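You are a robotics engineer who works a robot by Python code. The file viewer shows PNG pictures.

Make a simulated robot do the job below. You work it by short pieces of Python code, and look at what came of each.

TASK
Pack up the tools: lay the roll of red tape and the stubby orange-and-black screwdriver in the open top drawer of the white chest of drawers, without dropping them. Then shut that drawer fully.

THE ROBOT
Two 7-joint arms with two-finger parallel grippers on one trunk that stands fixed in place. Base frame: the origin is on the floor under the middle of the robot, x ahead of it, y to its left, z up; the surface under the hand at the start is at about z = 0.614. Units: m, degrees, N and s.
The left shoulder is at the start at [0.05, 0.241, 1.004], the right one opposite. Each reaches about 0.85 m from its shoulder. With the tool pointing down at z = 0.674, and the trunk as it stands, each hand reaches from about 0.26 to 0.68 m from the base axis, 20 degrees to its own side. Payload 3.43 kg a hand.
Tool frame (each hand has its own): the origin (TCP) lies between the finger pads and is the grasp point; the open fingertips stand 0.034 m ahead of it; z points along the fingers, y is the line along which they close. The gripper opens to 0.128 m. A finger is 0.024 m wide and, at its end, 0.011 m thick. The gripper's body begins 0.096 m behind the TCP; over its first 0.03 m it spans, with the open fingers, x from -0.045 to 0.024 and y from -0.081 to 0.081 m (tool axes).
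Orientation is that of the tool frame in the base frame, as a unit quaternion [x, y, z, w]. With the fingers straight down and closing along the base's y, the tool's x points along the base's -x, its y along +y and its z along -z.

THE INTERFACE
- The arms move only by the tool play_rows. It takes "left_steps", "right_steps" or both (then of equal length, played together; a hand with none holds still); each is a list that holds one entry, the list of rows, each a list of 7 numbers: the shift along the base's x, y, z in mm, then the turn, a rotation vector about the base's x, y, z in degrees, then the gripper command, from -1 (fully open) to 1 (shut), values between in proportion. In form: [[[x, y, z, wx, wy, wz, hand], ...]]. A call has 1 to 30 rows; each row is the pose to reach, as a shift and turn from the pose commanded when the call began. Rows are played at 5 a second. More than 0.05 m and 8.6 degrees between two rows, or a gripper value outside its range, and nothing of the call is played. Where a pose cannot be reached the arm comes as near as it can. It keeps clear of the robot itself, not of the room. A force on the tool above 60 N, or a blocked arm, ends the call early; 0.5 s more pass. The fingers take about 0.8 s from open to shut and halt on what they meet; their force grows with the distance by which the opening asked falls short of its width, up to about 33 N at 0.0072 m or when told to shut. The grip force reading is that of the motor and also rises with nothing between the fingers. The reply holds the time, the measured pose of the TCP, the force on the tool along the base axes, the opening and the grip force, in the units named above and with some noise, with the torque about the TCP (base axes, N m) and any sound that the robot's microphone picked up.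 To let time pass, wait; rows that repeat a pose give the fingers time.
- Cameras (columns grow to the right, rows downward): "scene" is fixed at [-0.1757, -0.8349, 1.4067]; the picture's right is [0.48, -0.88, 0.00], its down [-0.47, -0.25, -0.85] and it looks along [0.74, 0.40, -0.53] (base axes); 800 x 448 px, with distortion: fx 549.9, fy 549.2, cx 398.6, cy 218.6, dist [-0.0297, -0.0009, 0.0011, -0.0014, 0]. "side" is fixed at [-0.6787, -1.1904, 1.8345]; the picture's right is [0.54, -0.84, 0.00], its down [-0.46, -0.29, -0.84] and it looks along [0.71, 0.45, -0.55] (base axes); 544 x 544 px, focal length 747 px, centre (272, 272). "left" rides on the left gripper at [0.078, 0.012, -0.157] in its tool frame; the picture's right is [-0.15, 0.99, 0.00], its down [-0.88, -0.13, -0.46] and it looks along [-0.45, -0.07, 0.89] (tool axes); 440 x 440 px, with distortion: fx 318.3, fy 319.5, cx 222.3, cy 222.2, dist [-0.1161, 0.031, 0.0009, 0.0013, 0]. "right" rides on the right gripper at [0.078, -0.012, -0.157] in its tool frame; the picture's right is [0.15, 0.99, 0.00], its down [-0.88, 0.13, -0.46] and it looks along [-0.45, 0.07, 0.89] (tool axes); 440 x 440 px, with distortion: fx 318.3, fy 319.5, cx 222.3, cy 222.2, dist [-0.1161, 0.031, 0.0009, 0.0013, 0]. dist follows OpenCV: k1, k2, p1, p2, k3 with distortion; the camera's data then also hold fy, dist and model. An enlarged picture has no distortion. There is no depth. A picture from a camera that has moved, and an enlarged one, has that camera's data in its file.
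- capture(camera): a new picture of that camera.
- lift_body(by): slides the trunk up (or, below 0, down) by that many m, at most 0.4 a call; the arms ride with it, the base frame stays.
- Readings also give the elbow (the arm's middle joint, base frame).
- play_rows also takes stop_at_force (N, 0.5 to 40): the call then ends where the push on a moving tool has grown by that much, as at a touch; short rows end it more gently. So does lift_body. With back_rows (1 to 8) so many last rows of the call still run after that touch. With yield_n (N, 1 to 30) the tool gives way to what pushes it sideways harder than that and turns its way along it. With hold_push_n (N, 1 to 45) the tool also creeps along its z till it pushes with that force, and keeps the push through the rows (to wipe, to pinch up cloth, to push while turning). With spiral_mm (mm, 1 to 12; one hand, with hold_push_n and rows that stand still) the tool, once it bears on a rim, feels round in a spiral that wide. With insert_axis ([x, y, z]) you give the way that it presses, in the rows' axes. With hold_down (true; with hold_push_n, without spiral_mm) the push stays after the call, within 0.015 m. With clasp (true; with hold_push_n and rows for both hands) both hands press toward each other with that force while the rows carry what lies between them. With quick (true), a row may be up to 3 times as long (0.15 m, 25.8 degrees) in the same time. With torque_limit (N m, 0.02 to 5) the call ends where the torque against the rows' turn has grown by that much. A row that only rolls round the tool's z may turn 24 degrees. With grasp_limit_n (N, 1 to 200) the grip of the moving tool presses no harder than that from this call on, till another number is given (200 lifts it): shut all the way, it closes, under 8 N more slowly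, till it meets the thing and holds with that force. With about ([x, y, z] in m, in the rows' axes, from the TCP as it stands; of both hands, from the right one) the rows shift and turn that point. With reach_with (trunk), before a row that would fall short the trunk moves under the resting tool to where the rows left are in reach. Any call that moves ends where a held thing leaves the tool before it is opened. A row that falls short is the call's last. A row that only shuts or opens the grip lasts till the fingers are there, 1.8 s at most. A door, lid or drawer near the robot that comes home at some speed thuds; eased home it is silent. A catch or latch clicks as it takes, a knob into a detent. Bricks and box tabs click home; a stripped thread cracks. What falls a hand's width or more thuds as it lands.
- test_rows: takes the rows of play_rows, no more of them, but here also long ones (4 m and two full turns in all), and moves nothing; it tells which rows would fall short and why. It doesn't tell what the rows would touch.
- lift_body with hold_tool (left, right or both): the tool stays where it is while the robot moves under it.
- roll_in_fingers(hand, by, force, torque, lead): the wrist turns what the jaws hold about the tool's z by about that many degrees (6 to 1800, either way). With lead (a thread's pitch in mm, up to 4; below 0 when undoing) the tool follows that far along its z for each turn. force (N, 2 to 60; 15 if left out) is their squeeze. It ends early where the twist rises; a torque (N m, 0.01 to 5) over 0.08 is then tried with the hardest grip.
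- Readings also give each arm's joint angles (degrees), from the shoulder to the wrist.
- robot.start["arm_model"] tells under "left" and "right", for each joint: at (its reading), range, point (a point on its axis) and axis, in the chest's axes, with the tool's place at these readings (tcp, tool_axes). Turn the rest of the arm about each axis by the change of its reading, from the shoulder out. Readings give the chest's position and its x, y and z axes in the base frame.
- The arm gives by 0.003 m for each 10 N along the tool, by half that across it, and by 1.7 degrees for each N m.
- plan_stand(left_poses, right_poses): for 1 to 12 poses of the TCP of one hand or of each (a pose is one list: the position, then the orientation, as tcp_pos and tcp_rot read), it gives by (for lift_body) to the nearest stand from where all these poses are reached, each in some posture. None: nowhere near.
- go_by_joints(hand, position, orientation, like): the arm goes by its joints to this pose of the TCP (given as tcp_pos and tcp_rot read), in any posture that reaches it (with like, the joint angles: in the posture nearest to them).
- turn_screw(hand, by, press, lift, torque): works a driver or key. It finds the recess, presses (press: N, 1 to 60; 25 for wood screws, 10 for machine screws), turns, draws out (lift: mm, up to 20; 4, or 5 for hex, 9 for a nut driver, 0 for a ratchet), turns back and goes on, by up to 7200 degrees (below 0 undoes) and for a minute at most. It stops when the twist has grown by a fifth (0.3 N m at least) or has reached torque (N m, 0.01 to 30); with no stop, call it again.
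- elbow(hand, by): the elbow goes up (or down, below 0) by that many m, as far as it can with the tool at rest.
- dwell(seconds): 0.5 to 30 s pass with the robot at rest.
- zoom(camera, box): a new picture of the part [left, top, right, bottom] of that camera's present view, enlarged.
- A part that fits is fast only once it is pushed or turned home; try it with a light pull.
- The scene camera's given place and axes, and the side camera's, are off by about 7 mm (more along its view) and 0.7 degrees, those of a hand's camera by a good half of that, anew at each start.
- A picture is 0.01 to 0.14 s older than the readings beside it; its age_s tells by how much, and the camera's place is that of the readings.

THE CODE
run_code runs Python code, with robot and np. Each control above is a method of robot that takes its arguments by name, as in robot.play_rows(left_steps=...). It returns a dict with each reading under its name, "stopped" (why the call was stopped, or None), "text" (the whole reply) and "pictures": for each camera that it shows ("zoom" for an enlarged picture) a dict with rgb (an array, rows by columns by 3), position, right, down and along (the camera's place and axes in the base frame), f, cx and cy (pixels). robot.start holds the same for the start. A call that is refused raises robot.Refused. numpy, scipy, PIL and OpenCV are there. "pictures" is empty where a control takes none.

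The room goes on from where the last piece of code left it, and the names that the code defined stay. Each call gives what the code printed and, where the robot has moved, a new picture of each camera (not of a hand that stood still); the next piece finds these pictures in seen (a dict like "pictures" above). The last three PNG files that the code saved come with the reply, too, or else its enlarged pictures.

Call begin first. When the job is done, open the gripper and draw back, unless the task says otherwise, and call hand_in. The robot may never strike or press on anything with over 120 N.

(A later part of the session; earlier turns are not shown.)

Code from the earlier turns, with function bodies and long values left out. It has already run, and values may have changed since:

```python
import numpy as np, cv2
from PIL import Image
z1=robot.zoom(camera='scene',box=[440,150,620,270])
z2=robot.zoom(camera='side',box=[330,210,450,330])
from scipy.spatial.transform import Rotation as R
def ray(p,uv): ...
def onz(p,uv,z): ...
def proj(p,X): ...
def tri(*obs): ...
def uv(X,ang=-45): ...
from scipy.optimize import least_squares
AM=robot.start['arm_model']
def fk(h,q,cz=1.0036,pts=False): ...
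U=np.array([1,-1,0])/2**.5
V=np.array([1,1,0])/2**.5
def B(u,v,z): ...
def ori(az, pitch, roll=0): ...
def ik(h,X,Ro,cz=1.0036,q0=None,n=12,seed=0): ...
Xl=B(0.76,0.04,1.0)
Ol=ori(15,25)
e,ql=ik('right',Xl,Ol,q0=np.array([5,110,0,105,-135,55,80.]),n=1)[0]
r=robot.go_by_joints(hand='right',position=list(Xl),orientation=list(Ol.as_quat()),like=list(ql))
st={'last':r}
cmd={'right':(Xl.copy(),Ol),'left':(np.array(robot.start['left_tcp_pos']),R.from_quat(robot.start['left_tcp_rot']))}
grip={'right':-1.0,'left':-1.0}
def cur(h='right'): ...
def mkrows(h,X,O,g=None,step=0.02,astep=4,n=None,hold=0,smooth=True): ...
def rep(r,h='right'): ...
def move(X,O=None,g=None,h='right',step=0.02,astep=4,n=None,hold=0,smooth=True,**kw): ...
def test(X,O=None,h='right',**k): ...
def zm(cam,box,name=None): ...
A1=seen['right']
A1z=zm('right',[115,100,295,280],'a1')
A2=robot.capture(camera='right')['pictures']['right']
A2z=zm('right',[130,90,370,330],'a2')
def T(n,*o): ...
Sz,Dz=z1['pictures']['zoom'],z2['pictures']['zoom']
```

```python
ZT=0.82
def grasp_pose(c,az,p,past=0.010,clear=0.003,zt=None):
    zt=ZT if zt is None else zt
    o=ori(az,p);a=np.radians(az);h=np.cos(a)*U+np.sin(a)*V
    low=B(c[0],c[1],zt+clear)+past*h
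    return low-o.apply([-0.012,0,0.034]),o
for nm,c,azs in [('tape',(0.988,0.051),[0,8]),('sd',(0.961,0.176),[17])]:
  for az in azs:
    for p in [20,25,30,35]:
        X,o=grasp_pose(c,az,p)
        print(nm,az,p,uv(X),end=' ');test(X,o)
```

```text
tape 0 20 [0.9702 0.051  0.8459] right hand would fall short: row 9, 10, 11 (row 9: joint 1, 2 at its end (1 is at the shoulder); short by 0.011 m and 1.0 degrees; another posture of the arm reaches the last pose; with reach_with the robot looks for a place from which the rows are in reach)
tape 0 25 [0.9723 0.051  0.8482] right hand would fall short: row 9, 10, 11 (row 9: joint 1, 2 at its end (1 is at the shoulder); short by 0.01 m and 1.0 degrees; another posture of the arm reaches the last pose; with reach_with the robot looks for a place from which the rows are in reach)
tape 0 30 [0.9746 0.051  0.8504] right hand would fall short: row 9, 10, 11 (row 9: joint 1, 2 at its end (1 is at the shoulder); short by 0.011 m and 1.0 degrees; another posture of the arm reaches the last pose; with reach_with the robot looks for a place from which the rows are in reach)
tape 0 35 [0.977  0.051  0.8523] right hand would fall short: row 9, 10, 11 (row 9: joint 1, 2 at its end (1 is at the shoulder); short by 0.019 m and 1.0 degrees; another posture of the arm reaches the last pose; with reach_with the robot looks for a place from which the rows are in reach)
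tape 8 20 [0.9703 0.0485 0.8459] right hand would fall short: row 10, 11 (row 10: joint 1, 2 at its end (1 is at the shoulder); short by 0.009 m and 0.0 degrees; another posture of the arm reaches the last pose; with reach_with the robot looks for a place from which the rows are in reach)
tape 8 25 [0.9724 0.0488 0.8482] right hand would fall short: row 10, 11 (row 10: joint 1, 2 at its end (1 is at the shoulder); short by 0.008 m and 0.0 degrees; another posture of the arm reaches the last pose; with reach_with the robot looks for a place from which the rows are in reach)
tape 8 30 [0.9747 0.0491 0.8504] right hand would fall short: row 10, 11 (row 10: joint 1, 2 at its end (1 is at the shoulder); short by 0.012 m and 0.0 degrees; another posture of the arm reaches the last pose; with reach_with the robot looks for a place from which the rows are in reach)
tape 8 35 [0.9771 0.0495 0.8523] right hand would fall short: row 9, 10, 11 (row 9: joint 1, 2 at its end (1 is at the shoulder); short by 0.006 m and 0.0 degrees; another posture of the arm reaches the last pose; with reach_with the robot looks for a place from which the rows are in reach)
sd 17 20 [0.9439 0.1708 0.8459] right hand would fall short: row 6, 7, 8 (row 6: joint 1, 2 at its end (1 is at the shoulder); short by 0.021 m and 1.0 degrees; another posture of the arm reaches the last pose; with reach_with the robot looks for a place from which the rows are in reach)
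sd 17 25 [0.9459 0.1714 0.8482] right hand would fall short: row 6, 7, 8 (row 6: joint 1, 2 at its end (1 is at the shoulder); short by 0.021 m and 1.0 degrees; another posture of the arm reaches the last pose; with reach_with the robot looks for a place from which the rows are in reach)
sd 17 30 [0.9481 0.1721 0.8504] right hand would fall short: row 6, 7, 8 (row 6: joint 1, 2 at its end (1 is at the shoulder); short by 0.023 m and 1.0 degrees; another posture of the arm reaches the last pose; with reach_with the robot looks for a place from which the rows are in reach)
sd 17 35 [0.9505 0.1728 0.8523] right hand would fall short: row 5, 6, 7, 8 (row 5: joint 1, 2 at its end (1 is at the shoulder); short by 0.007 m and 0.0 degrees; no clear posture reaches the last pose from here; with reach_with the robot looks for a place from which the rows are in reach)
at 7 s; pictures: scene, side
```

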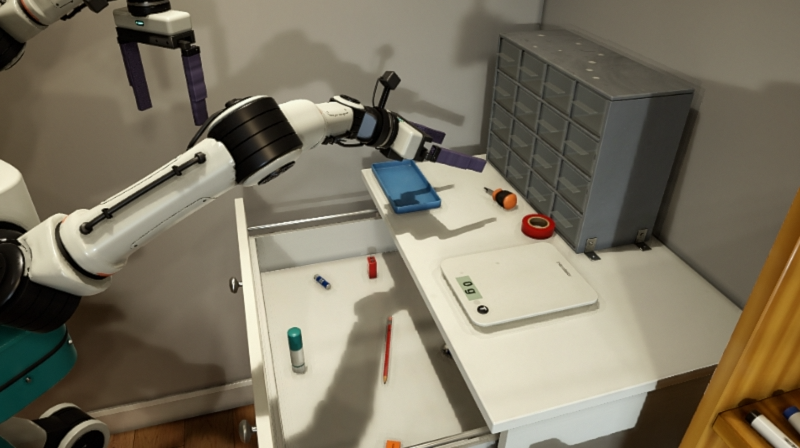

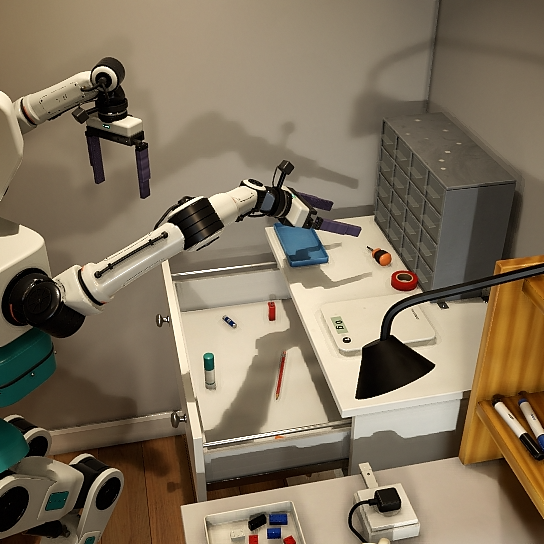

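```python
def ikn(h,X,Ro,qn,cz=1.0036,w=0.02):
    rg=np.array(AM[h]['range']);qn=np.array(qn,float)
    def f(q):
        x,r=fk(h,q,cz);return np.r_[(x-X)*1000,(R.from_matrix(r)*Ro.inv()).as_rotvec()*200,w*(q-qn)]
    r=least_squares(f,np.clip(qn,rg[:,0]+2,rg[:,1]-2),bounds=(rg[:,0]+1,rg[:,1]-1))
    return np.linalg.norm(r.fun[:6]),r.x
def simpath(h,qa,qb,cz=1.0036):
  for s in np.linspace(0,1,9):
    x,r,P=fk(h,qa+(qb-qa)*s,cz,pts=True)
    print(uv(x).round(2),'el',uv(P[3]).round(2),'wr',uv(P[5]).round(2),'cam',uv(x+r@np.array([0.078,-0.012,-0.157])).round(2))
Xh,Oh=B(0.80,0.04,1.0),ori(5,27)
e,qh=ikn('right',Xh,Oh,[100,70,-100,95,-130,60,60]);print(e,qh)
simpath('right',np.array(st['last']['right_joint angles']),qh)
simpath('right',ql,qh)
for p in [25,30]:
    X,o=grasp_pose((0.988,0.051),3,p);e,q=ikn('right',X,o,[85,50,-90,45,-130,30,60]);print(e,q,uv(fk('right',q,pts=True)[2][3]))
```

```text
0.003984299777241197 [ 109.397    70.3547  -95.3084   98.6634 -139.9898   77.215    69.4317]
[0.84 0.17 0.96] el [ 0.48 -0.12  1.15] wr [0.63 0.12 1.06] cam [0.73 0.16 1.1 ]
[ 0.89 -0.    1.06] el [ 0.46 -0.2   1.18] wr [0.66 0.01 1.13] cam [0.76 0.02 1.18]
[ 0.89 -0.16  1.08] el [ 0.43 -0.28  1.17] wr [ 0.67 -0.1   1.15] cam [ 0.77 -0.12  1.2 ]
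[ 0.87 -0.26  1.04] el [ 0.41 -0.34  1.13] wr [ 0.66 -0.18  1.12] cam [ 0.76 -0.22  1.17]
[ 0.85 -0.29  0.96] el [ 0.4  -0.36  1.08] wr [ 0.66 -0.21  1.08] cam [ 0.76 -0.25  1.11]
[ 0.84 -0.24  0.9 ] el [ 0.42 -0.36  1.03] wr [ 0.66 -0.18  1.04] cam [ 0.76 -0.21  1.06]
[ 0.84 -0.14  0.89] el [ 0.45 -0.33  1.  ] wr [ 0.65 -0.12  1.03] cam [ 0.76 -0.14  1.05]
[ 0.82 -0.04  0.92] el [ 0.47 -0.29  1.01] wr [ 0.63 -0.04  1.06] cam [ 0.74 -0.04  1.08]
[0.8  0.04 1.  ] el [ 0.49 -0.25  1.04] wr [0.59 0.02 1.11] cam [0.69 0.04 1.14]
[0.76 0.04 1.  ] el [ 0.44 -0.29  1.13] wr [ 0.55 -0.02  1.1 ] cam [0.65 0.02 1.14]
[ 0.79 -0.04  1.  ] el [ 0.43 -0.33  1.1 ] wr [ 0.57 -0.06  1.1 ] cam [ 0.68 -0.04  1.14]
[ 0.8  -0.09  0.98] el [ 0.42 -0.35  1.07] wr [ 0.59 -0.1   1.09] cam [ 0.69 -0.09  1.12]
[ 0.8  -0.11  0.96] el [ 0.42 -0.35  1.04] wr [ 0.6  -0.11  1.07] cam [ 0.71 -0.11  1.1 ]
[ 0.8  -0.1   0.93] el [ 0.43 -0.35  1.01] wr [ 0.61 -0.1   1.06] cam [ 0.71 -0.1   1.08]
[ 0.81 -0.07  0.92] el [ 0.45 -0.33  1.  ] wr [ 0.61 -0.08  1.05] cam [ 0.72 -0.08  1.07]
[ 0.8  -0.03  0.93] el [ 0.47 -0.3   1.  ] wr [ 0.61 -0.05  1.06] cam [ 0.72 -0.04  1.08]
[0.8  0.01 0.95] el [ 0.48 -0.28  1.01] wr [ 0.6  -0.01  1.08] cam [0.71 0.01 1.1 ]
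[0.8  0.04 1.  ] el [ 0.49 -0.25  1.04] wr [0.59 0.02 1.11] cam [0.69 0.04 1.14]
0.007141398930514513 [  85.4774   48.4957  -94.1      43.0282 -145.2995   39.0067   69.3181] [ 0.516  -0.1346  0.9848]
0.003705519776940945 [  87.3852   45.6141  -93.6002   36.3837 -133.5279   39.8702   57.0962] [ 0.5159 -0.1186  0.9918]
at 7 s; pictures: none, as the robot has not moved
```

```python
Xh,Oh=B(0.74,0.0,1.07),ori(8,27)
move(Xh,Oh)
e,qh=ikn('right',Xh,Oh,[100,80,-85,105,-135,70,60]);print(e,qh)
simpath('right',np.array(st['last']['right_joint angles']),qh)
```

```text
t 9.9 stop None uvz [ 0.7403 -0.0007  1.0706] az 8.3 pitch 26.9 F [-0.2  0.2  0.1] open 0.128 gf 0.0 q [-5.3, 115.8, 21.4, 109.7, -119.3, 69.3, 73.2] el [ 0.425 -0.307  1.143] cz 1.0033
  >> ["right joints allow a turn about the tool's z of: [100.0, -260.0]"]
0.0034390266423559726 [ 109.9655   77.3281  -79.0384  109.7157 -133.0652   88.8376   58.9058]
[0.74 0.   1.07] el [ 0.42 -0.31  1.14] wr [ 0.53 -0.03  1.18] cam [ 0.64 -0.    1.21]
[ 0.75 -0.06  1.07] el [ 0.41 -0.34  1.12] wr [ 0.54 -0.07  1.18] cam [ 0.65 -0.06  1.21]
[ 0.76 -0.1   1.05] el [ 0.41 -0.36  1.09] wr [ 0.55 -0.11  1.17] cam [ 0.66 -0.1   1.2 ]
[ 0.76 -0.12  1.03] el [ 0.41 -0.36  1.06] wr [ 0.56 -0.12  1.15] cam [ 0.67 -0.12  1.18]
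[ 0.76 -0.12  1.02] el [ 0.42 -0.36  1.03] wr [ 0.56 -0.12  1.14] cam [ 0.67 -0.12  1.17]
[ 0.76 -0.09  1.01] el [ 0.43 -0.35  1.02] wr [ 0.56 -0.11  1.14] cam [ 0.67 -0.1   1.16]
[ 0.76 -0.06  1.02] el [ 0.45 -0.33  1.01] wr [ 0.56 -0.08  1.14] cam [ 0.67 -0.07  1.17]
[ 0.75 -0.03  1.04] el [ 0.46 -0.31  1.02] wr [ 0.55 -0.06  1.16] cam [ 0.66 -0.04  1.18]
[ 0.74 -0.    1.07] el [ 0.47 -0.29  1.04] wr [ 0.53 -0.03  1.18] cam [ 0.63 -0.    1.21]
at 10 s; pictures: scene, right, side
```

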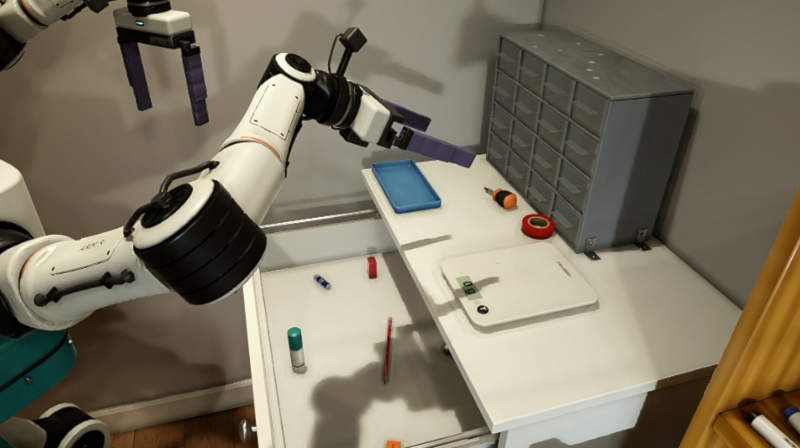

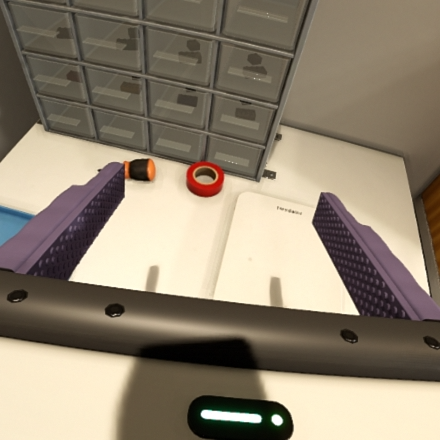

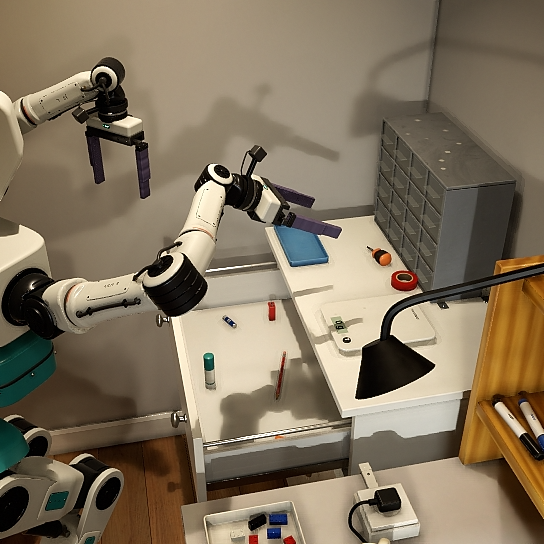

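```python
A3=seen['right']
r=robot.go_by_joints(hand='right',position=list(Xh),orientation=list(Oh.as_quat()),like=list(qh));st['last']=r;rep(r)
cmd['right']=(Xh,Oh)
for nm,c,azs in [('tape',(0.988,0.051),[0,8]),('sd',(0.961,0.176),[17])]:
  for az in azs:
    for p in [20,25,30,35]:
        X,o=grasp_pose(c,az,p)
        print(nm,az,p,uv(X),end=' ');test(X,o)
```

```text
t 10.8 stop None uvz [ 0.7407 -0.0008  1.0708] az 8.2 pitch 26.8 F [-0.6 -0.4  0.1] open 0.128 gf 0.0 q [-1.6, 121.3, 13.9, 109.7, -116.6, 64.0, 76.4] el [ 0.408 -0.303  1.168] cz 1.0039
tape 0 20 [0.9702 0.051  0.8459] right hand would fall short: row 16, 17 (row 16: joint 1, 2 at its end (1 is at the shoulder); short by 0.012 m and 0.0 degrees; another posture of the arm reaches the last pose; with reach_with the robot looks for a place from which the rows are in reach)
tape 0 25 [0.9723 0.051  0.8482] right hand would fall short: row 16, 17 (row 16: joint 1, 2 at its end (1 is at the shoulder); short by 0.011 m and 0.0 degrees; another posture of the arm reaches the last pose; with reach_with the robot looks for a place from which the rows are in reach)
tape 0 30 [0.9746 0.051  0.8504] right hand would fall short: row 16, 17 (row 16: joint 1, 2 at its end (1 is at the shoulder); short by 0.013 m and 0.0 degrees; another posture of the arm reaches the last pose; with reach_with the robot looks for a place from which the rows are in reach)
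tape 0 35 [0.977  0.051  0.8523] right hand would fall short: row 15, 16, 17 (row 15: joint 1, 2 at its end (1 is at the shoulder); short by 0.004 m and 0.0 degrees; another posture of the arm reaches the last pose; with reach_with the robot looks for a place from which the rows are in reach)
tape 8 20 [0.9703 0.0485 0.8459] right hand would fall short: row 17 (row 17: joint 1, 2 at its end (1 is at the shoulder); short by 0.014 m and 0.0 degrees; another posture of the arm reaches the last pose; with reach_with the robot looks for a place from which the rows are in reach)
tape 8 25 [0.9724 0.0488 0.8482] right hand would fall short: row 17 (row 17: joint 1, 2 at its end (1 is at the shoulder); short by 0.013 m and 0.0 degrees; another posture of the arm reaches the last pose; with reach_with the robot looks for a place from which the rows are in reach)
tape 8 30 [0.9747 0.0491 0.8504] right hand would fall short: row 16, 17 (row 16: joint 1, 2 at its end (1 is at the shoulder); short by 0.004 m and 0.0 degrees; another posture of the arm reaches the last pose; with reach_with the robot looks for a place from which the rows are in reach)
tape 8 35 [0.9771 0.0495 0.8523] right hand would fall short: row 16, 17 (row 16: joint 1, 2 at its end (1 is at the shoulder); short by 0.011 m and 0.0 degrees; another posture of the arm reaches the last pose; with reach_with the robot looks for a place from which the rows are in reach)
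sd 17 20 [0.9439 0.1708 0.8459] right hand would fall short: row 16, 17, 18 (row 16: joint 1, 2 at its end (1 is at the shoulder); short by 0.014 m and 0.0 degrees; another posture of the arm reaches the last pose; with reach_with the robot looks for a place from which the rows are in reach)
sd 17 25 [0.9459 0.1714 0.8482] right hand would fall short: row 16, 17, 18 (row 16: joint 1, 2 at its end (1 is at the shoulder); short by 0.014 m and 0.0 degrees; another posture of the arm reaches the last pose; with reach_with the robot looks for a place from which the rows are in reach)
sd 17 30 [0.9481 0.1721 0.8504] right hand would fall short: row 16, 17, 18 (row 16: joint 1, 2 at its end (1 is at the shoulder); short by 0.017 m and 0.0 degrees; another posture of the arm reaches the last pose; with reach_with the robot looks for a place from which the rows are in reach)
sd 17 35 [0.9505 0.1728 0.8523] right hand would fall short: row 15, 16, 17, 18 (row 15: joint 1, 2 at its end (1 is at the shoulder); short by 0.006 m and 0.0 degrees; no clear posture reaches the last pose from here; with reach_with the robot looks for a place from which the rows are in reach)
at 11 s; pictures: scene, side
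```

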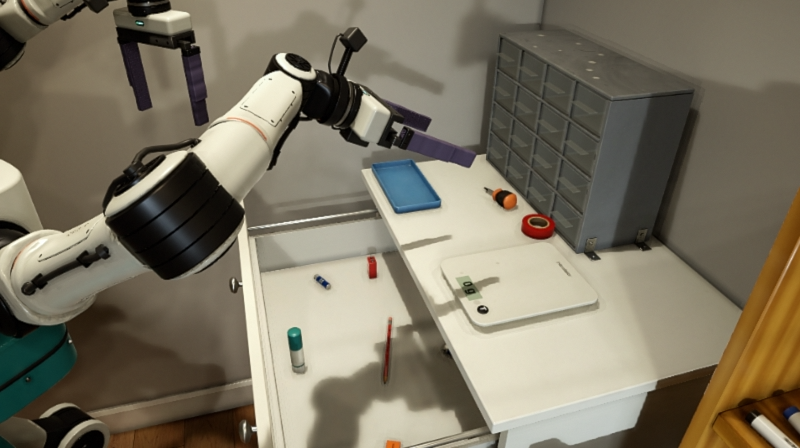

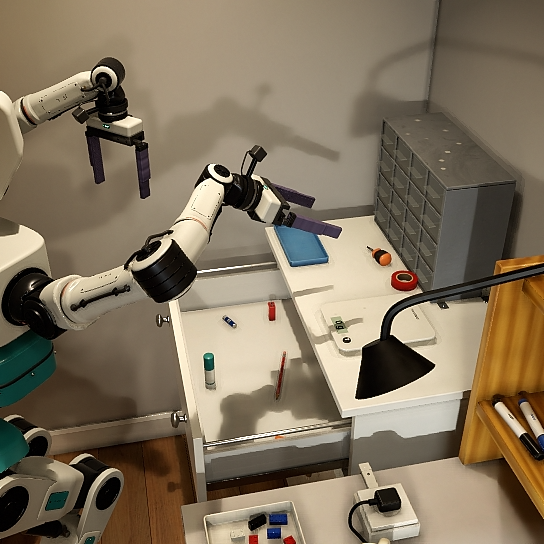

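```python
r=robot.elbow(hand='right',by=-0.15);st['last']=r;rep(r)
```

```text
t 13.1 stop None uvz [ 0.7393 -0.0004  1.0699] az 8.2 pitch 26.8 F [ 1.1 -0.1 -0.4] open 0.128 gf 0.2 q [-61.3, 102.5, 91.1, 109.6, -131.7, 87.4, 60.2] el [ 0.47  -0.291  1.041] cz 1.0033
  >> ['right hand out of reach, approached as far as the arm can: row 1']
at 13 s; pictures: scene, side
```

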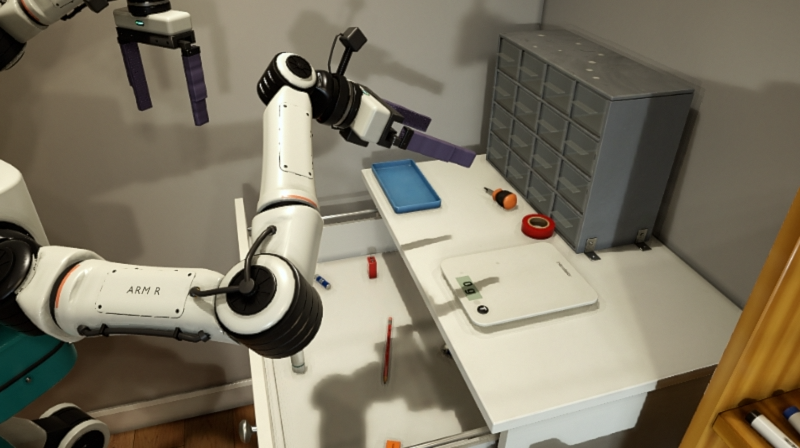

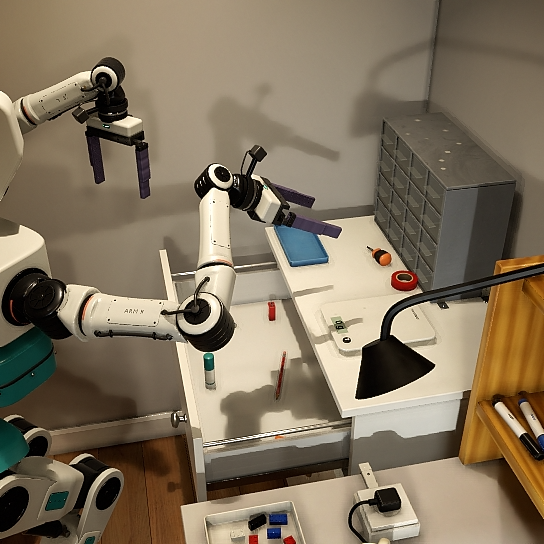

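```python
qc=np.array(st['last']['right_joint angles'])
def pathstat(qa,qb,h='right',cz=1.0036):
    xs=np.array([fk(h,qa+(qb-qa)*s,cz)[0] for s in np.linspace(0,1,21)])
    a,b=xs[0],xs[-1];d=b-a
    t=np.clip((xs-a)@d/max(d@d,1e-9),0,1)
    return round(min(a[2],b[2])-xs[:,2].min(),3),round(np.linalg.norm(xs-a-t[:,None]*d,axis=1).max(),3),round(xs[:,2].min(),3)
for g in [(0.74,0,1.07),(0.74,-0.08,1.0),(0.72,-0.12,1.0),(0.80,0.0,0.98)]:
    for like in ([100,80,-85,105,-135,70,60],[60,70,-40,105,-145,77,56]):
        e,q=ikn('right',B(*g),ori(5,27),like);print(g,round(e,2),q.round(0),pathstat(qc,q))
```

```text
(0.74, 0, 1.07) 0.0 [ 110.   76.  -80.  109. -135.   92.   61.] (np.float64(0.052), np.float64(0.125), np.float64(1.018))
(0.74, 0, 1.07) 0.01 [  75.   69.  -37.  109. -145.  100.   52.] (np.float64(0.049), np.float64(0.15), np.float64(1.021))
(0.74, -0.08, 1.0) 0.0 [ 103.   95.  -81.  119. -136.   79.   62.] (np.float64(0.0), np.float64(0.066), np.float64(1.0))
(0.74, -0.08, 1.0) 0.01 [  62.   97.  -44.  119. -134.   76.   65.] (np.float64(0.0), np.float64(0.039), np.float64(1.0))
(0.72, -0.12, 1.0) 0.0 [ 104.  103.  -80.  124. -133.   77.   58.] (np.float64(0.0), np.float64(0.071), np.float64(1.0))
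(0.72, -0.12, 1.0) 0.01 [  68.  108.  -51.  124. -130.   69.   65.] (np.float64(0.0), np.float64(0.036), np.float64(1.0))
(0.8, 0.0, 0.98) 0.0 [ 100.   78.  -86.  103. -142.   75.   67.] (np.float64(0.017), np.float64(0.117), np.float64(0.963))
(0.8, 0.0, 0.98) 0.0 [  61.   73.  -40.  103. -149.   82.   58.] (np.float64(0.01), np.float64(0.135), np.float64(0.97))
at 13 s; pictures: none, as the robot has not moved
```

```python
Xh,Oh=B(0.79,-0.02,0.99),ori(5,27)
e,q=ikn('right',Xh,Oh,[100,80,-85,105,-135,70,60]);print(q,pathstat(qc,q))
r=robot.go_by_joints(hand='right',position=list(Xh),orientation=list(Oh.as_quat()),like=[float(a) for a in q]);st['last']=r;rep(r)
cmd['right']=(Xh,Oh)
for nm,c,azs in [('tape',(0.988,0.051),[0,8]),('sd',(0.961,0.176),[17])]:
  for az in azs:
    for p in [20,25,30,35]:
        X,o=grasp_pose(c,az,p)
        print(nm,az,p,uv(X),end=' ');test(X,o)
```

```text
[ 100.8126   81.5314  -84.6455  106.2982 -140.5121   76.2258   65.0065] (np.float64(0.009), np.float64(0.099), np.float64(0.981))
t 19.2 stop None uvz [ 0.7898 -0.0202  0.9885] az 4.7 pitch 26.9 F [-0.2 -0.9 -0.8] open 0.128 gf 0.0 q [97.7, 81.5, -81.7, 106.4, -141.1, 76.4, 65.0] el [ 0.465 -0.303  1.019] cz 1.0042
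tape 0 20 [0.9702 0.051  0.8459] every row is in reach
tape 0 25 [0.9723 0.051  0.8482] every row is in reach
tape 0 30 [0.9746 0.051  0.8504] every row is in reach
tape 0 35 [0.977  0.051  0.8523] every row is in reach
tape 8 20 [0.9703 0.0485 0.8459] every row is in reach
tape 8 25 [0.9724 0.0488 0.8482] every row is in reach
tape 8 30 [0.9747 0.0491 0.8504] every row is in reach
tape 8 35 [0.9771 0.0495 0.8523] every row is in reach
sd 17 20 [0.9439 0.1708 0.8459] every row is in reach
sd 17 25 [0.9459 0.1714 0.8482] every row is in reach
sd 17 30 [0.9481 0.1721 0.8504] every row is in reach
sd 17 35 [0.9505 0.1728 0.8523] every row is in reach
at 19 s; pictures: scene, right, side
```

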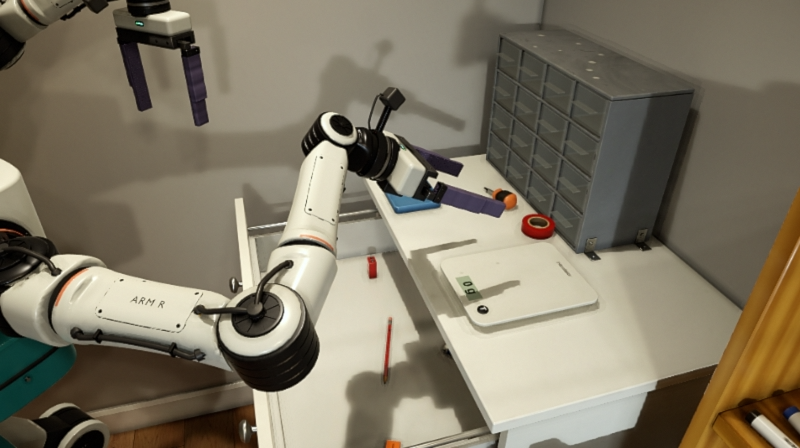

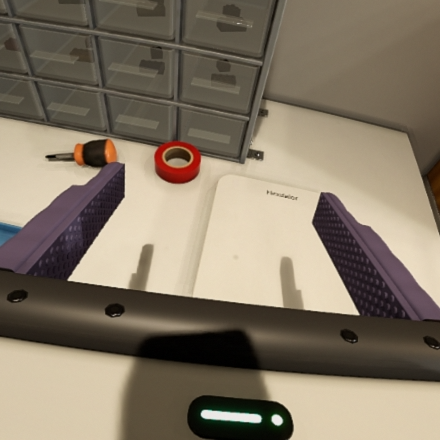

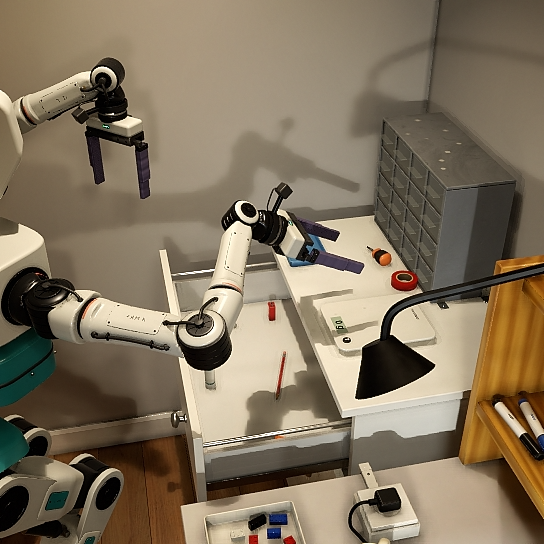

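```python
A4=seen['right']
def gv(w): return float(np.clip(1-2*w/0.128,-1,1))
O=ori(3,32)
move(B(0.87,0.075,0.90),O,g=gv(0.085))
A5=robot.capture(camera='right')['pictures']['right']
move(B(0.87,0.075,0.865),O)
r=move(B(0.87,0.075,0.835),O,step=0.002,smooth=False,stop_at_force=4)
X,Oc=cur();print('lowest corner z',[uv(X+Oc.apply([-0.012,s*0.048,0.034])) for s in (-1,1)])
move(B(0.87,0.075,0.875),O)
```

```text
t 21.3 stop None uvz [0.868  0.0751 0.9007] az 2.9 pitch 31.9 F [-0.3  0.3 -0.4] open 0.0846 gf 0.1 q [93.2, 59.1, -91.3, 76.5, -142.2, 65.5, 71.1] el [ 0.511 -0.192  1.016] cz 1.0075
  >> ["right joints allow a turn about the tool's z of: [110.0, -260.0]"]
t 22.1 stop None uvz [0.87   0.0759 0.864 ] az 3.0 pitch 31.8 F [-0.4 -0.3 -0.1] open 0.0846 gf 0.1 q [89.2, 58.9, -91.9, 76.1, -145.0, 62.7, 75.0] el [ 0.51  -0.19   1.002] cz 1.0075
  >> ["right joints allow a turn about the tool's z of: [120.0, -260.0]"]
t 24.9 stop stopped in row 12 (right hand): the force on the tool changed by as much as was asked; the commanded pose now lies on the row's line, as far along as the tool got uvz [0.8695 0.0745 0.8481] az 3.0 pitch 31.9 F [-0.2 -0.1  0.6] open 0.0846 gf 0.1 q [87.3, 58.9, -92.1, 75.8, -146.3, 61.4, 76.7] el [ 0.514 -0.19   0.997] cz 1.0075
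  >> ["right joints allow a turn about the tool's z of: [110.0, -270.0]", "stopped in row 12 (right hand): the force on the tool changed by as much as was asked; the commanded pose now lies on the row's line, as far along as the tool got"]
lowest corner z [array([0.8894, 0.1236, 0.8199]), array([0.8945, 0.0278, 0.82  ])]
t 25.7 stop None uvz [0.8714 0.0757 0.8732] az 3.0 pitch 31.9 F [ 0.4  0.5 -0.6] open 0.0846 gf 0.1 q [89.5, 58.9, -90.7, 75.8, -144.4, 63.3, 73.4] el [ 0.511 -0.189  1.008] cz 1.0075
  >> ["right joints allow a turn about the tool's z of: [120.0, -260.0]"]
at 26 s; pictures: scene, right, side
```

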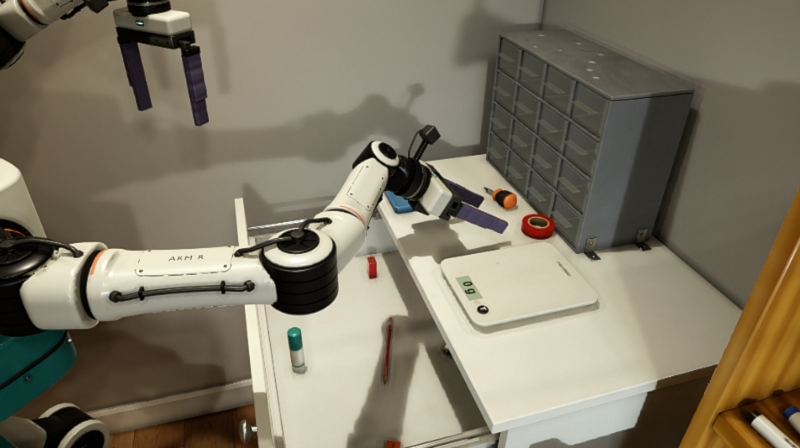

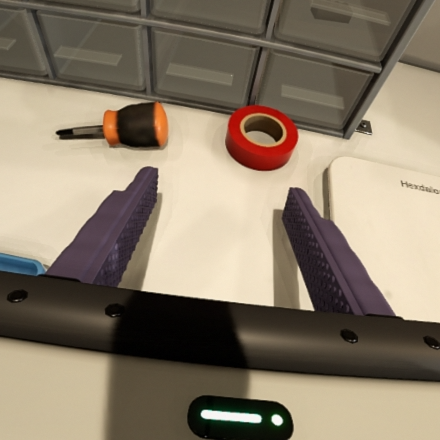

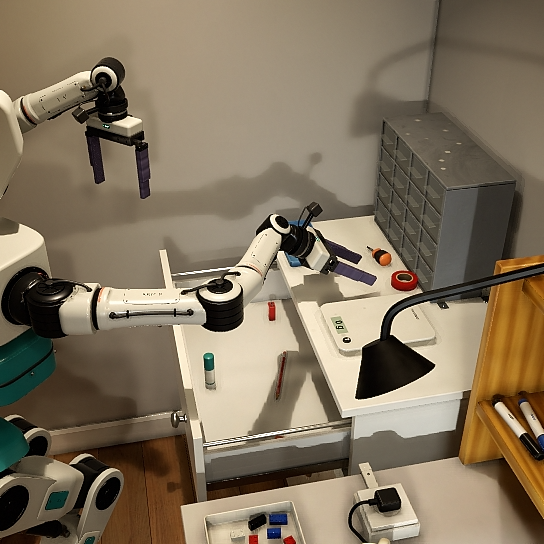

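```python
def overlay(p,pts,name,scale=2,lines=()):
    im=cv2.resize(p['rgb'],None,fx=scale,fy=scale,interpolation=cv2.INTER_CUBIC)
    for X in pts:
        a=(proj(p,X)[0]+0.5)*scale-0.5;cv2.circle(im,(int(round(a[0])),int(round(a[1]))),2,(0,255,0),-1)
    for L in lines:
        a=((proj(p,np.array(L))+0.5)*scale-0.5).round().astype(np.int32);cv2.polylines(im,[a],False,(0,255,255),1)
    Image.fromarray(im).save(name+'.png')
def circ(c,r,z): return [B(c[0]+r*np.cos(a),c[1]+r*np.sin(a),z) for a in np.linspace(0,2*np.pi,60)]
def tips(h='right'):
    X,Oc=cur(h);w=st['last'][h+'_opening']/2
    return [X+Oc.apply([sx*0.012,s*w,0.034]) for s in (-1,1) for sx in(-1,1)]
A6=seen['right']
A6z=zm('right',[130,70,350,290])
overlay(A6z,tips(),'o1',lines=[circ((0.988,0.051),0.03,0.839),circ((0.988,0.051),0.03,0.82)])
for z in [0.835,0.84]:
    print(uv(onz(A6,(263,128),z)))
T('tape c',(A6,(263,128)),(A1z,(333,173)),(A4,(177.5,156.5)),(A3,(205,174.5)))
T('tip',(A6,(55,133)),(A1z,(39,133)),(A2z,(106,210)),(A4,(45,156)))
T('butt',(A6,(168,126)),(A1z,(198,146)),(A2z,(257,217)))
```

```text
[0.9947 0.0505 0.835 ]
[0.989  0.0513 0.84  ]
tape c [0.9949 0.051  0.834 ] [0.0009 0.0009 0.002  0.0015]
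tip [0.9569 0.2234 0.8243] [0.0007 0.0016 0.0006 0.0017]
butt [0.9747 0.1304 0.8378] [0.0014 0.001  0.0004]
at 26 s; pictures: o1.png
```

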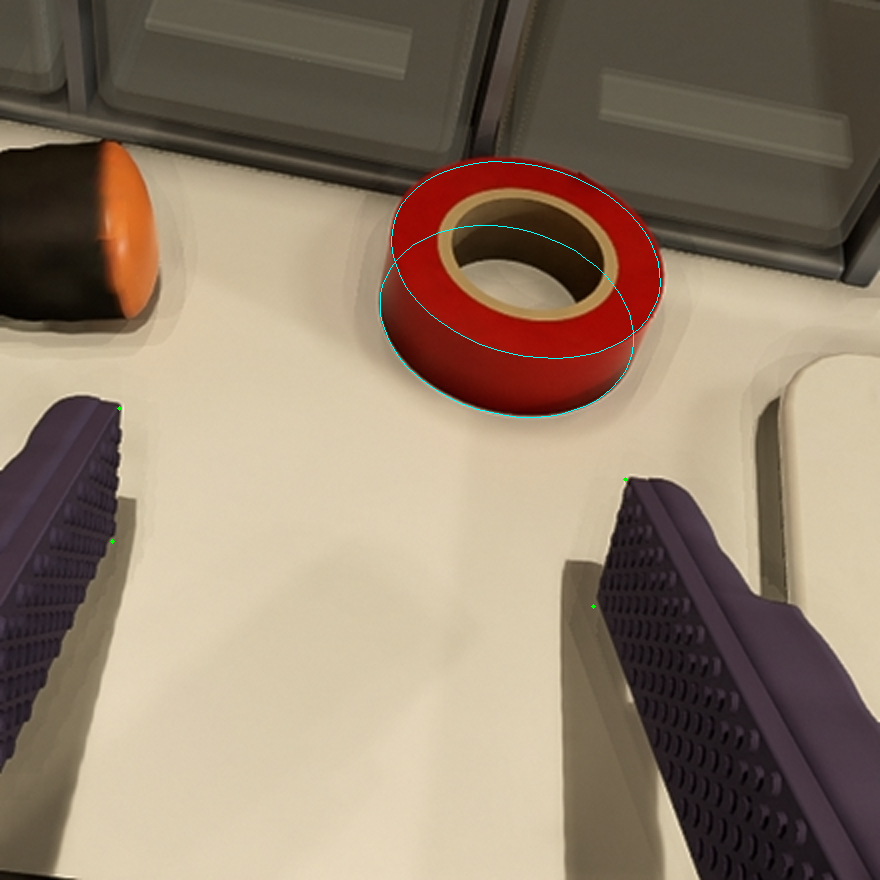

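```python
T('ledge mid L',(A6z,(146/2,31/2)),(A1z,(207,75)),(A2z,(262,153)))
T('ledge mid R',(A6z,(405/2,78/2)),(A1z,(295,106)))
T('ledge right L',(A6z,(598/2,120/2)),(A1z,(364,129)))
for px in [(100,150),(380,190),(700,255),(850,285)]: print('foot',uv(onz(A6z,np.array(px)/2,0.82)))
for px in [(783,400),(783,590)]: print('scale edge',[uv(onz(A6z,np.array(px)/2,z)) for z in (0.83,0.84)])
O=ori(2,32)
Xg,_=grasp_pose((0.989,0.051),2,32,past=0.006,clear=0.003)
print(uv(Xg))
move(Xg+B(-0.045,0,0.012),O,g=gv(0.078),step=0.012,hold=2)
A7z=zm('right',[130,90,350,310])
overlay(A7z,tips(),'o1',lines=[circ((0.989,0.051),0.03,0.839),circ((0.989,0.051),0.03,0.82)])
```

```text
ledge mid L [1.0062 0.139  0.8631] [0.001  0.0016 0.0007]
ledge mid R [1.0031 0.0838 0.8652] [0.0002 0.0002]
ledge right L [1.0057 0.0423 0.8625] [0.0002 0.0002]
foot [1.0173 0.1537 0.82  ]
foot [1.0221 0.0854 0.82  ]
foot [1.0209 0.0045 0.82  ]
foot [ 1.0204 -0.0339  0.82  ]
scale edge [array([ 0.9679, -0.01  ,  0.83  ]), array([ 0.9581, -0.0052,  0.84  ])]
scale edge [array([ 0.9176, -0.0075,  0.83  ]), array([ 0.9104, -0.0029,  0.84  ])]
[0.9725 0.0504 0.8512]
t 27.3 stop None uvz [0.9274 0.0522 0.8623] az 2.1 pitch 32.1 F [ 0.4  0.4 -1.1] open 0.0775 gf 0.0 q [87.7, 54.7, -89.6, 58.4, -140.7, 53.2, 65.3] el [ 0.515 -0.168  0.999] cz 1.0075
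  >> ["right joints allow a turn about the tool's z of: [120.0, -250.0]"]
at 27 s; pictures: scene, right, side, o1.png
```

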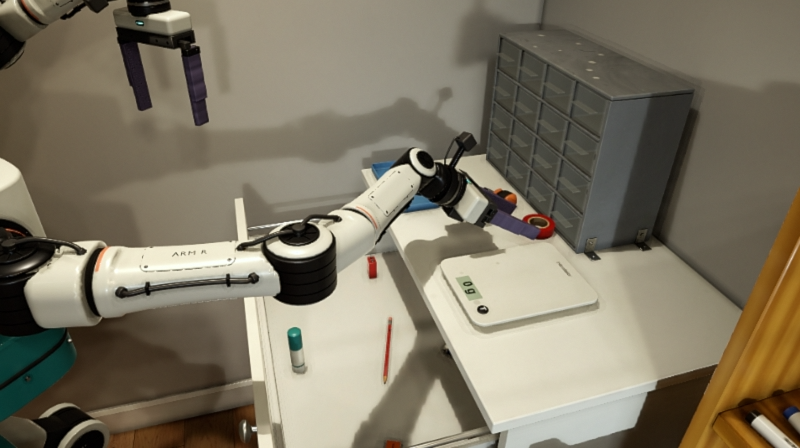

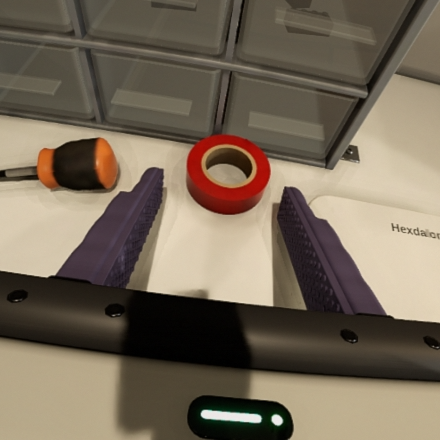

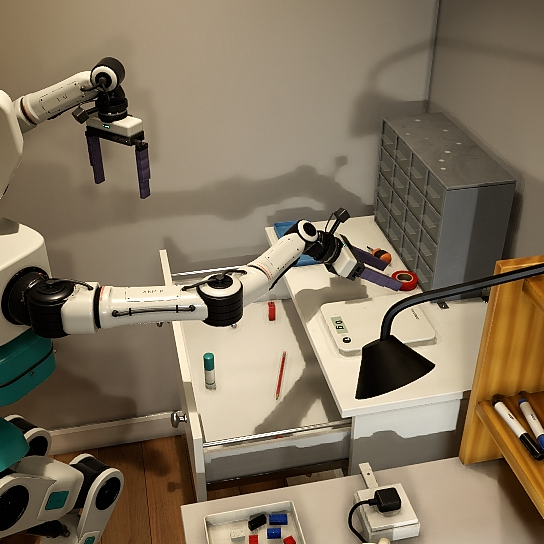

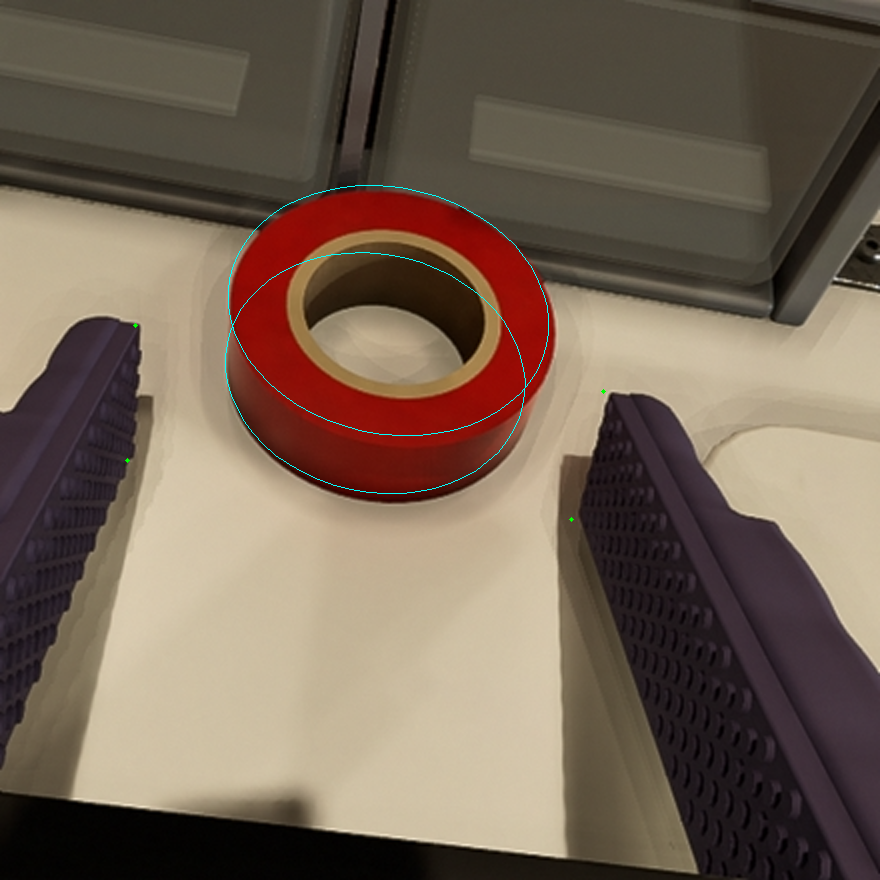

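```python
Xg,_=grasp_pose((0.9875,0.0505),2,32,past=0.006,clear=0.003)
move(Xg+B(-0.02,0,0.002),O,step=0.008)
move(Xg,O,step=0.004,hold=2,stop_at_force=5)
A8z=zm('right',[130,90,350,310])
overlay(A8z,tips(),'o1',lines=[circ((0.9875,0.0505),0.03,0.839)])
```

```text
t 28.6 stop None uvz [0.9512 0.0502 0.8521] az 2.1 pitch 32.1 F [-0.1  0.6 -0.2] open 0.0775 gf 0.0 q [86.4, 49.9, -89.1, 47.1, -138.2, 47.7, 60.7] el [ 0.518 -0.141  0.994] cz 1.0075
  >> ["right joints allow a turn about the tool's z of: [120.0, -240.0]"]
t 30.3 stop None uvz [0.9721 0.0503 0.8492] az 2.1 pitch 32.1 F [-0.  -0.1  0.4] open 0.0775 gf 0.0 q [86.0, 44.4, -87.9, 34.6, -134.1, 42.8, 53.6] el [ 0.516 -0.113  0.989] cz 1.0075
  >> ["right joints allow a turn about the tool's z of: [130.0, -230.0]"]
at 30 s; pictures: scene, right, side, o1.png
```

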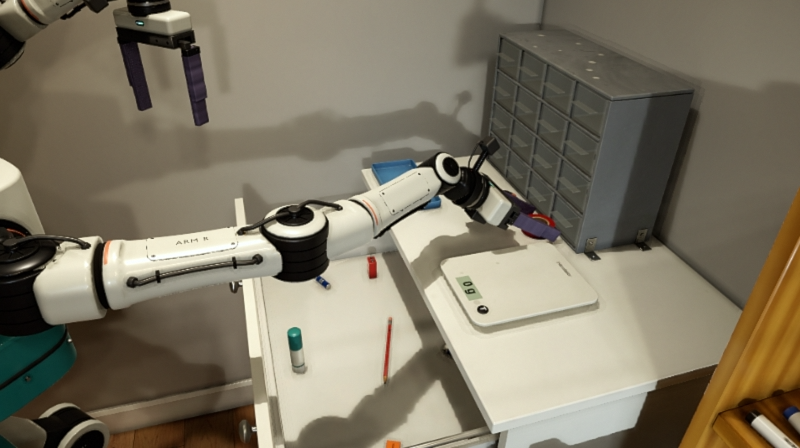

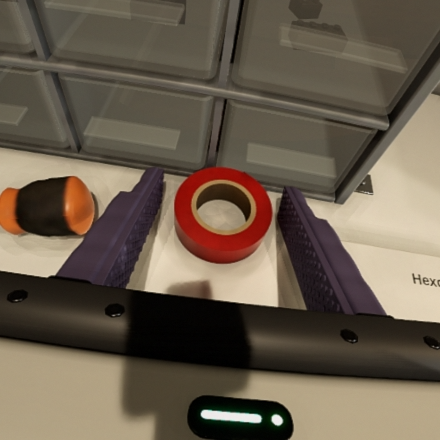

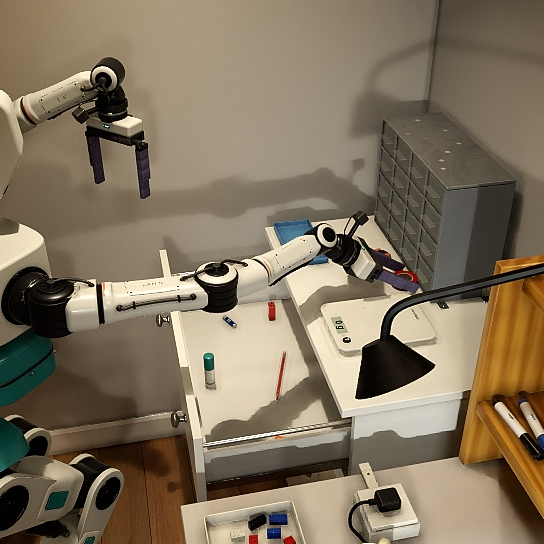

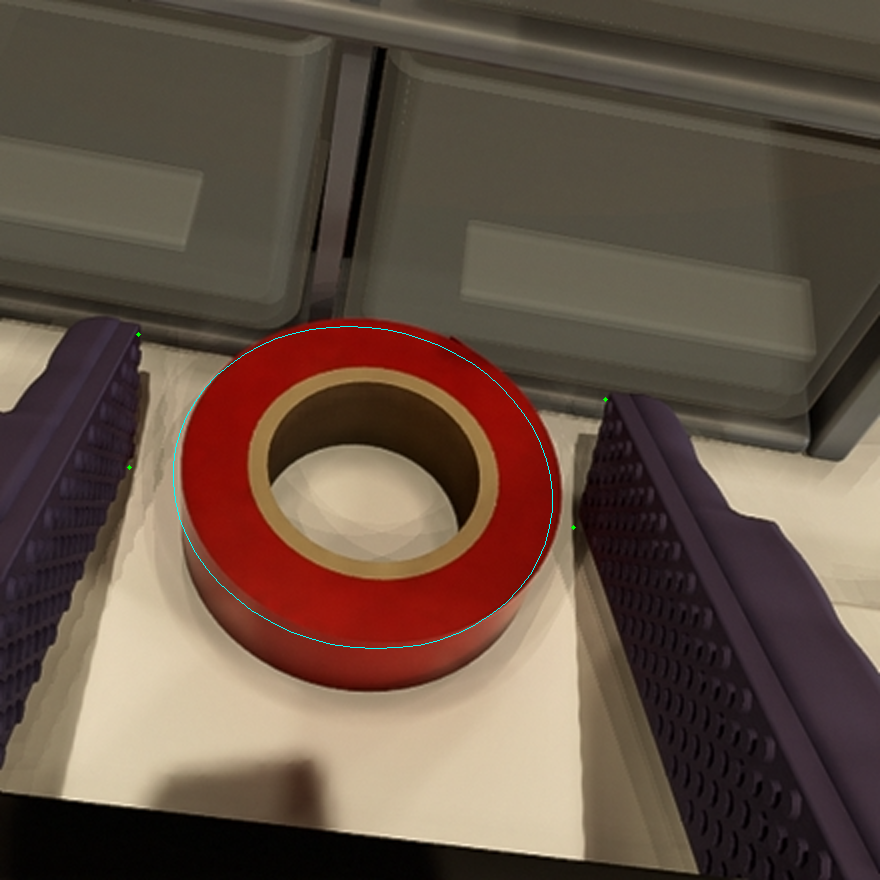

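```python
move(Xg,O,g=1,n=1,hold=2,grasp_limit_n=20)
move(Xg+B(-0.004,0,0.006),O,step=0.003)
move(Xg+B(-0.05,0.005,0.012),O,step=0.01,hold=2)
A9z=zm('right',[130,90,350,310],'o1')
```

```text
t 31.9 stop None uvz [0.9721 0.0501 0.8491] az 2.1 pitch 32.1 F [-0.4  0.2 -0.4] open 0.0605 gf 18.3 q [86.0, 44.4, -87.9, 34.6, -134.1, 42.8, 53.6] el [ 0.516 -0.113  0.989] cz 1.0075
  >> ["right joints allow a turn about the tool's z of: [130.0, -230.0]"]
t 32.8 stop None uvz [0.9669 0.0511 0.8561] az 1.9 pitch 32.0 F [ 1.  -0.1 -0.1] open 0.0605 gf 17.3 q [86.7, 45.9, -88.1, 38.0, -135.1, 44.6, 55.0] el [ 0.516 -0.122  0.992] cz 1.0075
  >> ["right joints allow a turn about the tool's z of: [130.0, -230.0]"]
t 34.3 stop None uvz [0.9222 0.0554 0.8626] az 1.9 pitch 32.1 F [-0.2 -0.8 -0.5] open 0.0605 gf 18.0 q [87.3, 54.8, -88.9, 59.9, -141.7, 54.6, 66.2] el [ 0.513 -0.168  1.003] cz 1.0075
  >> ["right joints allow a turn about the tool's z of: [120.0, -250.0]"]
at 34 s; pictures: scene, right, side, o1.png
```

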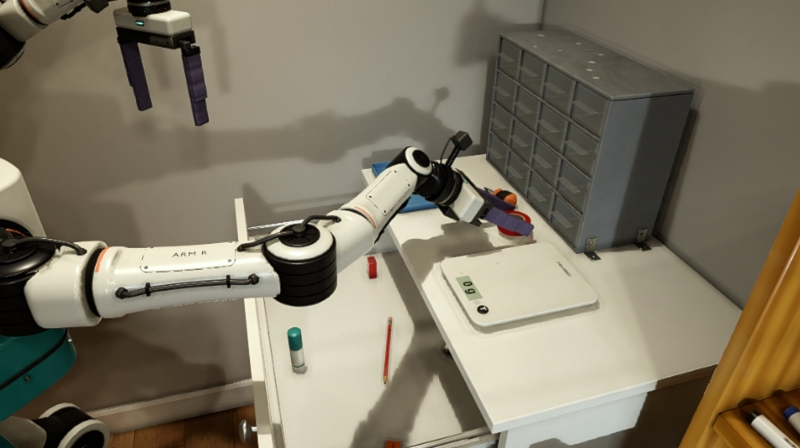

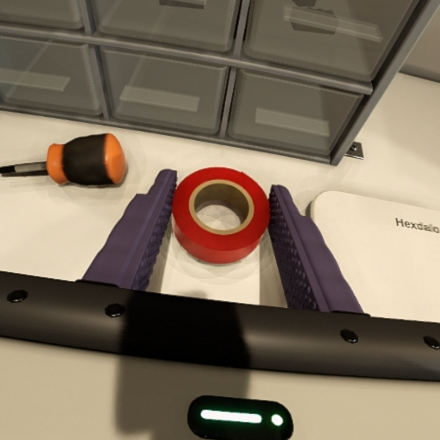

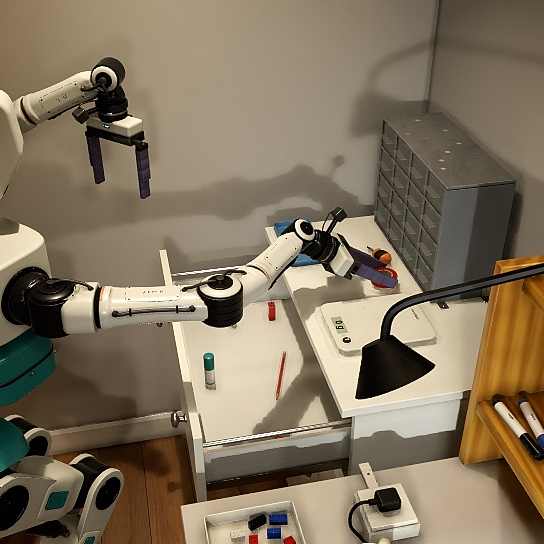

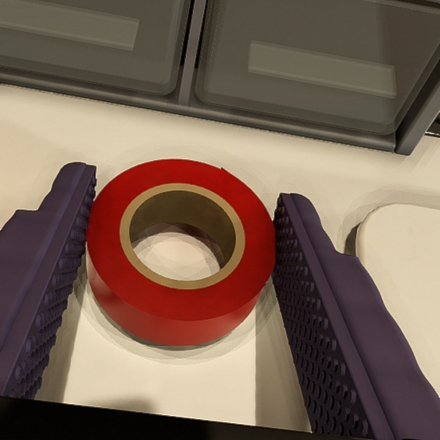

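```python
O=ori(10,32)
Xp,_=grasp_pose((0.768,0.085),10,32,past=0.006,clear=0.001)
move(Xp+B(0,0,0.014),O,step=0.015,hold=1)
r=move(Xp+B(0,0,-0.004),O,step=0.002,smooth=False,stop_at_force=3)
print(uv(Xp))
A9z=zm('right',[130,90,350,310],'o1')
```

```text
t 37.2 stop None uvz [0.7527 0.0827 0.8617] az 10.0 pitch 31.9 F [ 0.7 -0.3 -0.9] open 0.0605 gf 18.0 q [85.5, 69.6, -88.7, 107.0, -149.7, 73.8, 82.5] el [ 0.494 -0.246  0.999] cz 1.0095
  >> ["right joints allow a turn about the tool's z of: [90.0, -270.0]"]
t 39.6 stop stopped in row 9 (right hand): the force on the tool changed by as much as was asked; the commanded pose now lies on the row's line, as far along as the tool got uvz [0.7519 0.0827 0.8506] az 10.0 pitch 31.9 F [ 0.3  0.7 -0.3] open 0.0605 gf 17.7 q [84.1, 69.4, -89.0, 106.8, -151.1, 73.1, 83.8] el [ 0.496 -0.244  0.994] cz 1.0094
  >> ["right joints allow a turn about the tool's z of: [90.0, -270.0]", "stopped in row 9 (right hand): the force on the tool changed by as much as was asked; the commanded pose now lies on the row's line, as far along as the tool got"]
[0.7518 0.0821 0.8492]
at 40 s; pictures: scene, right, side, o1.png
```

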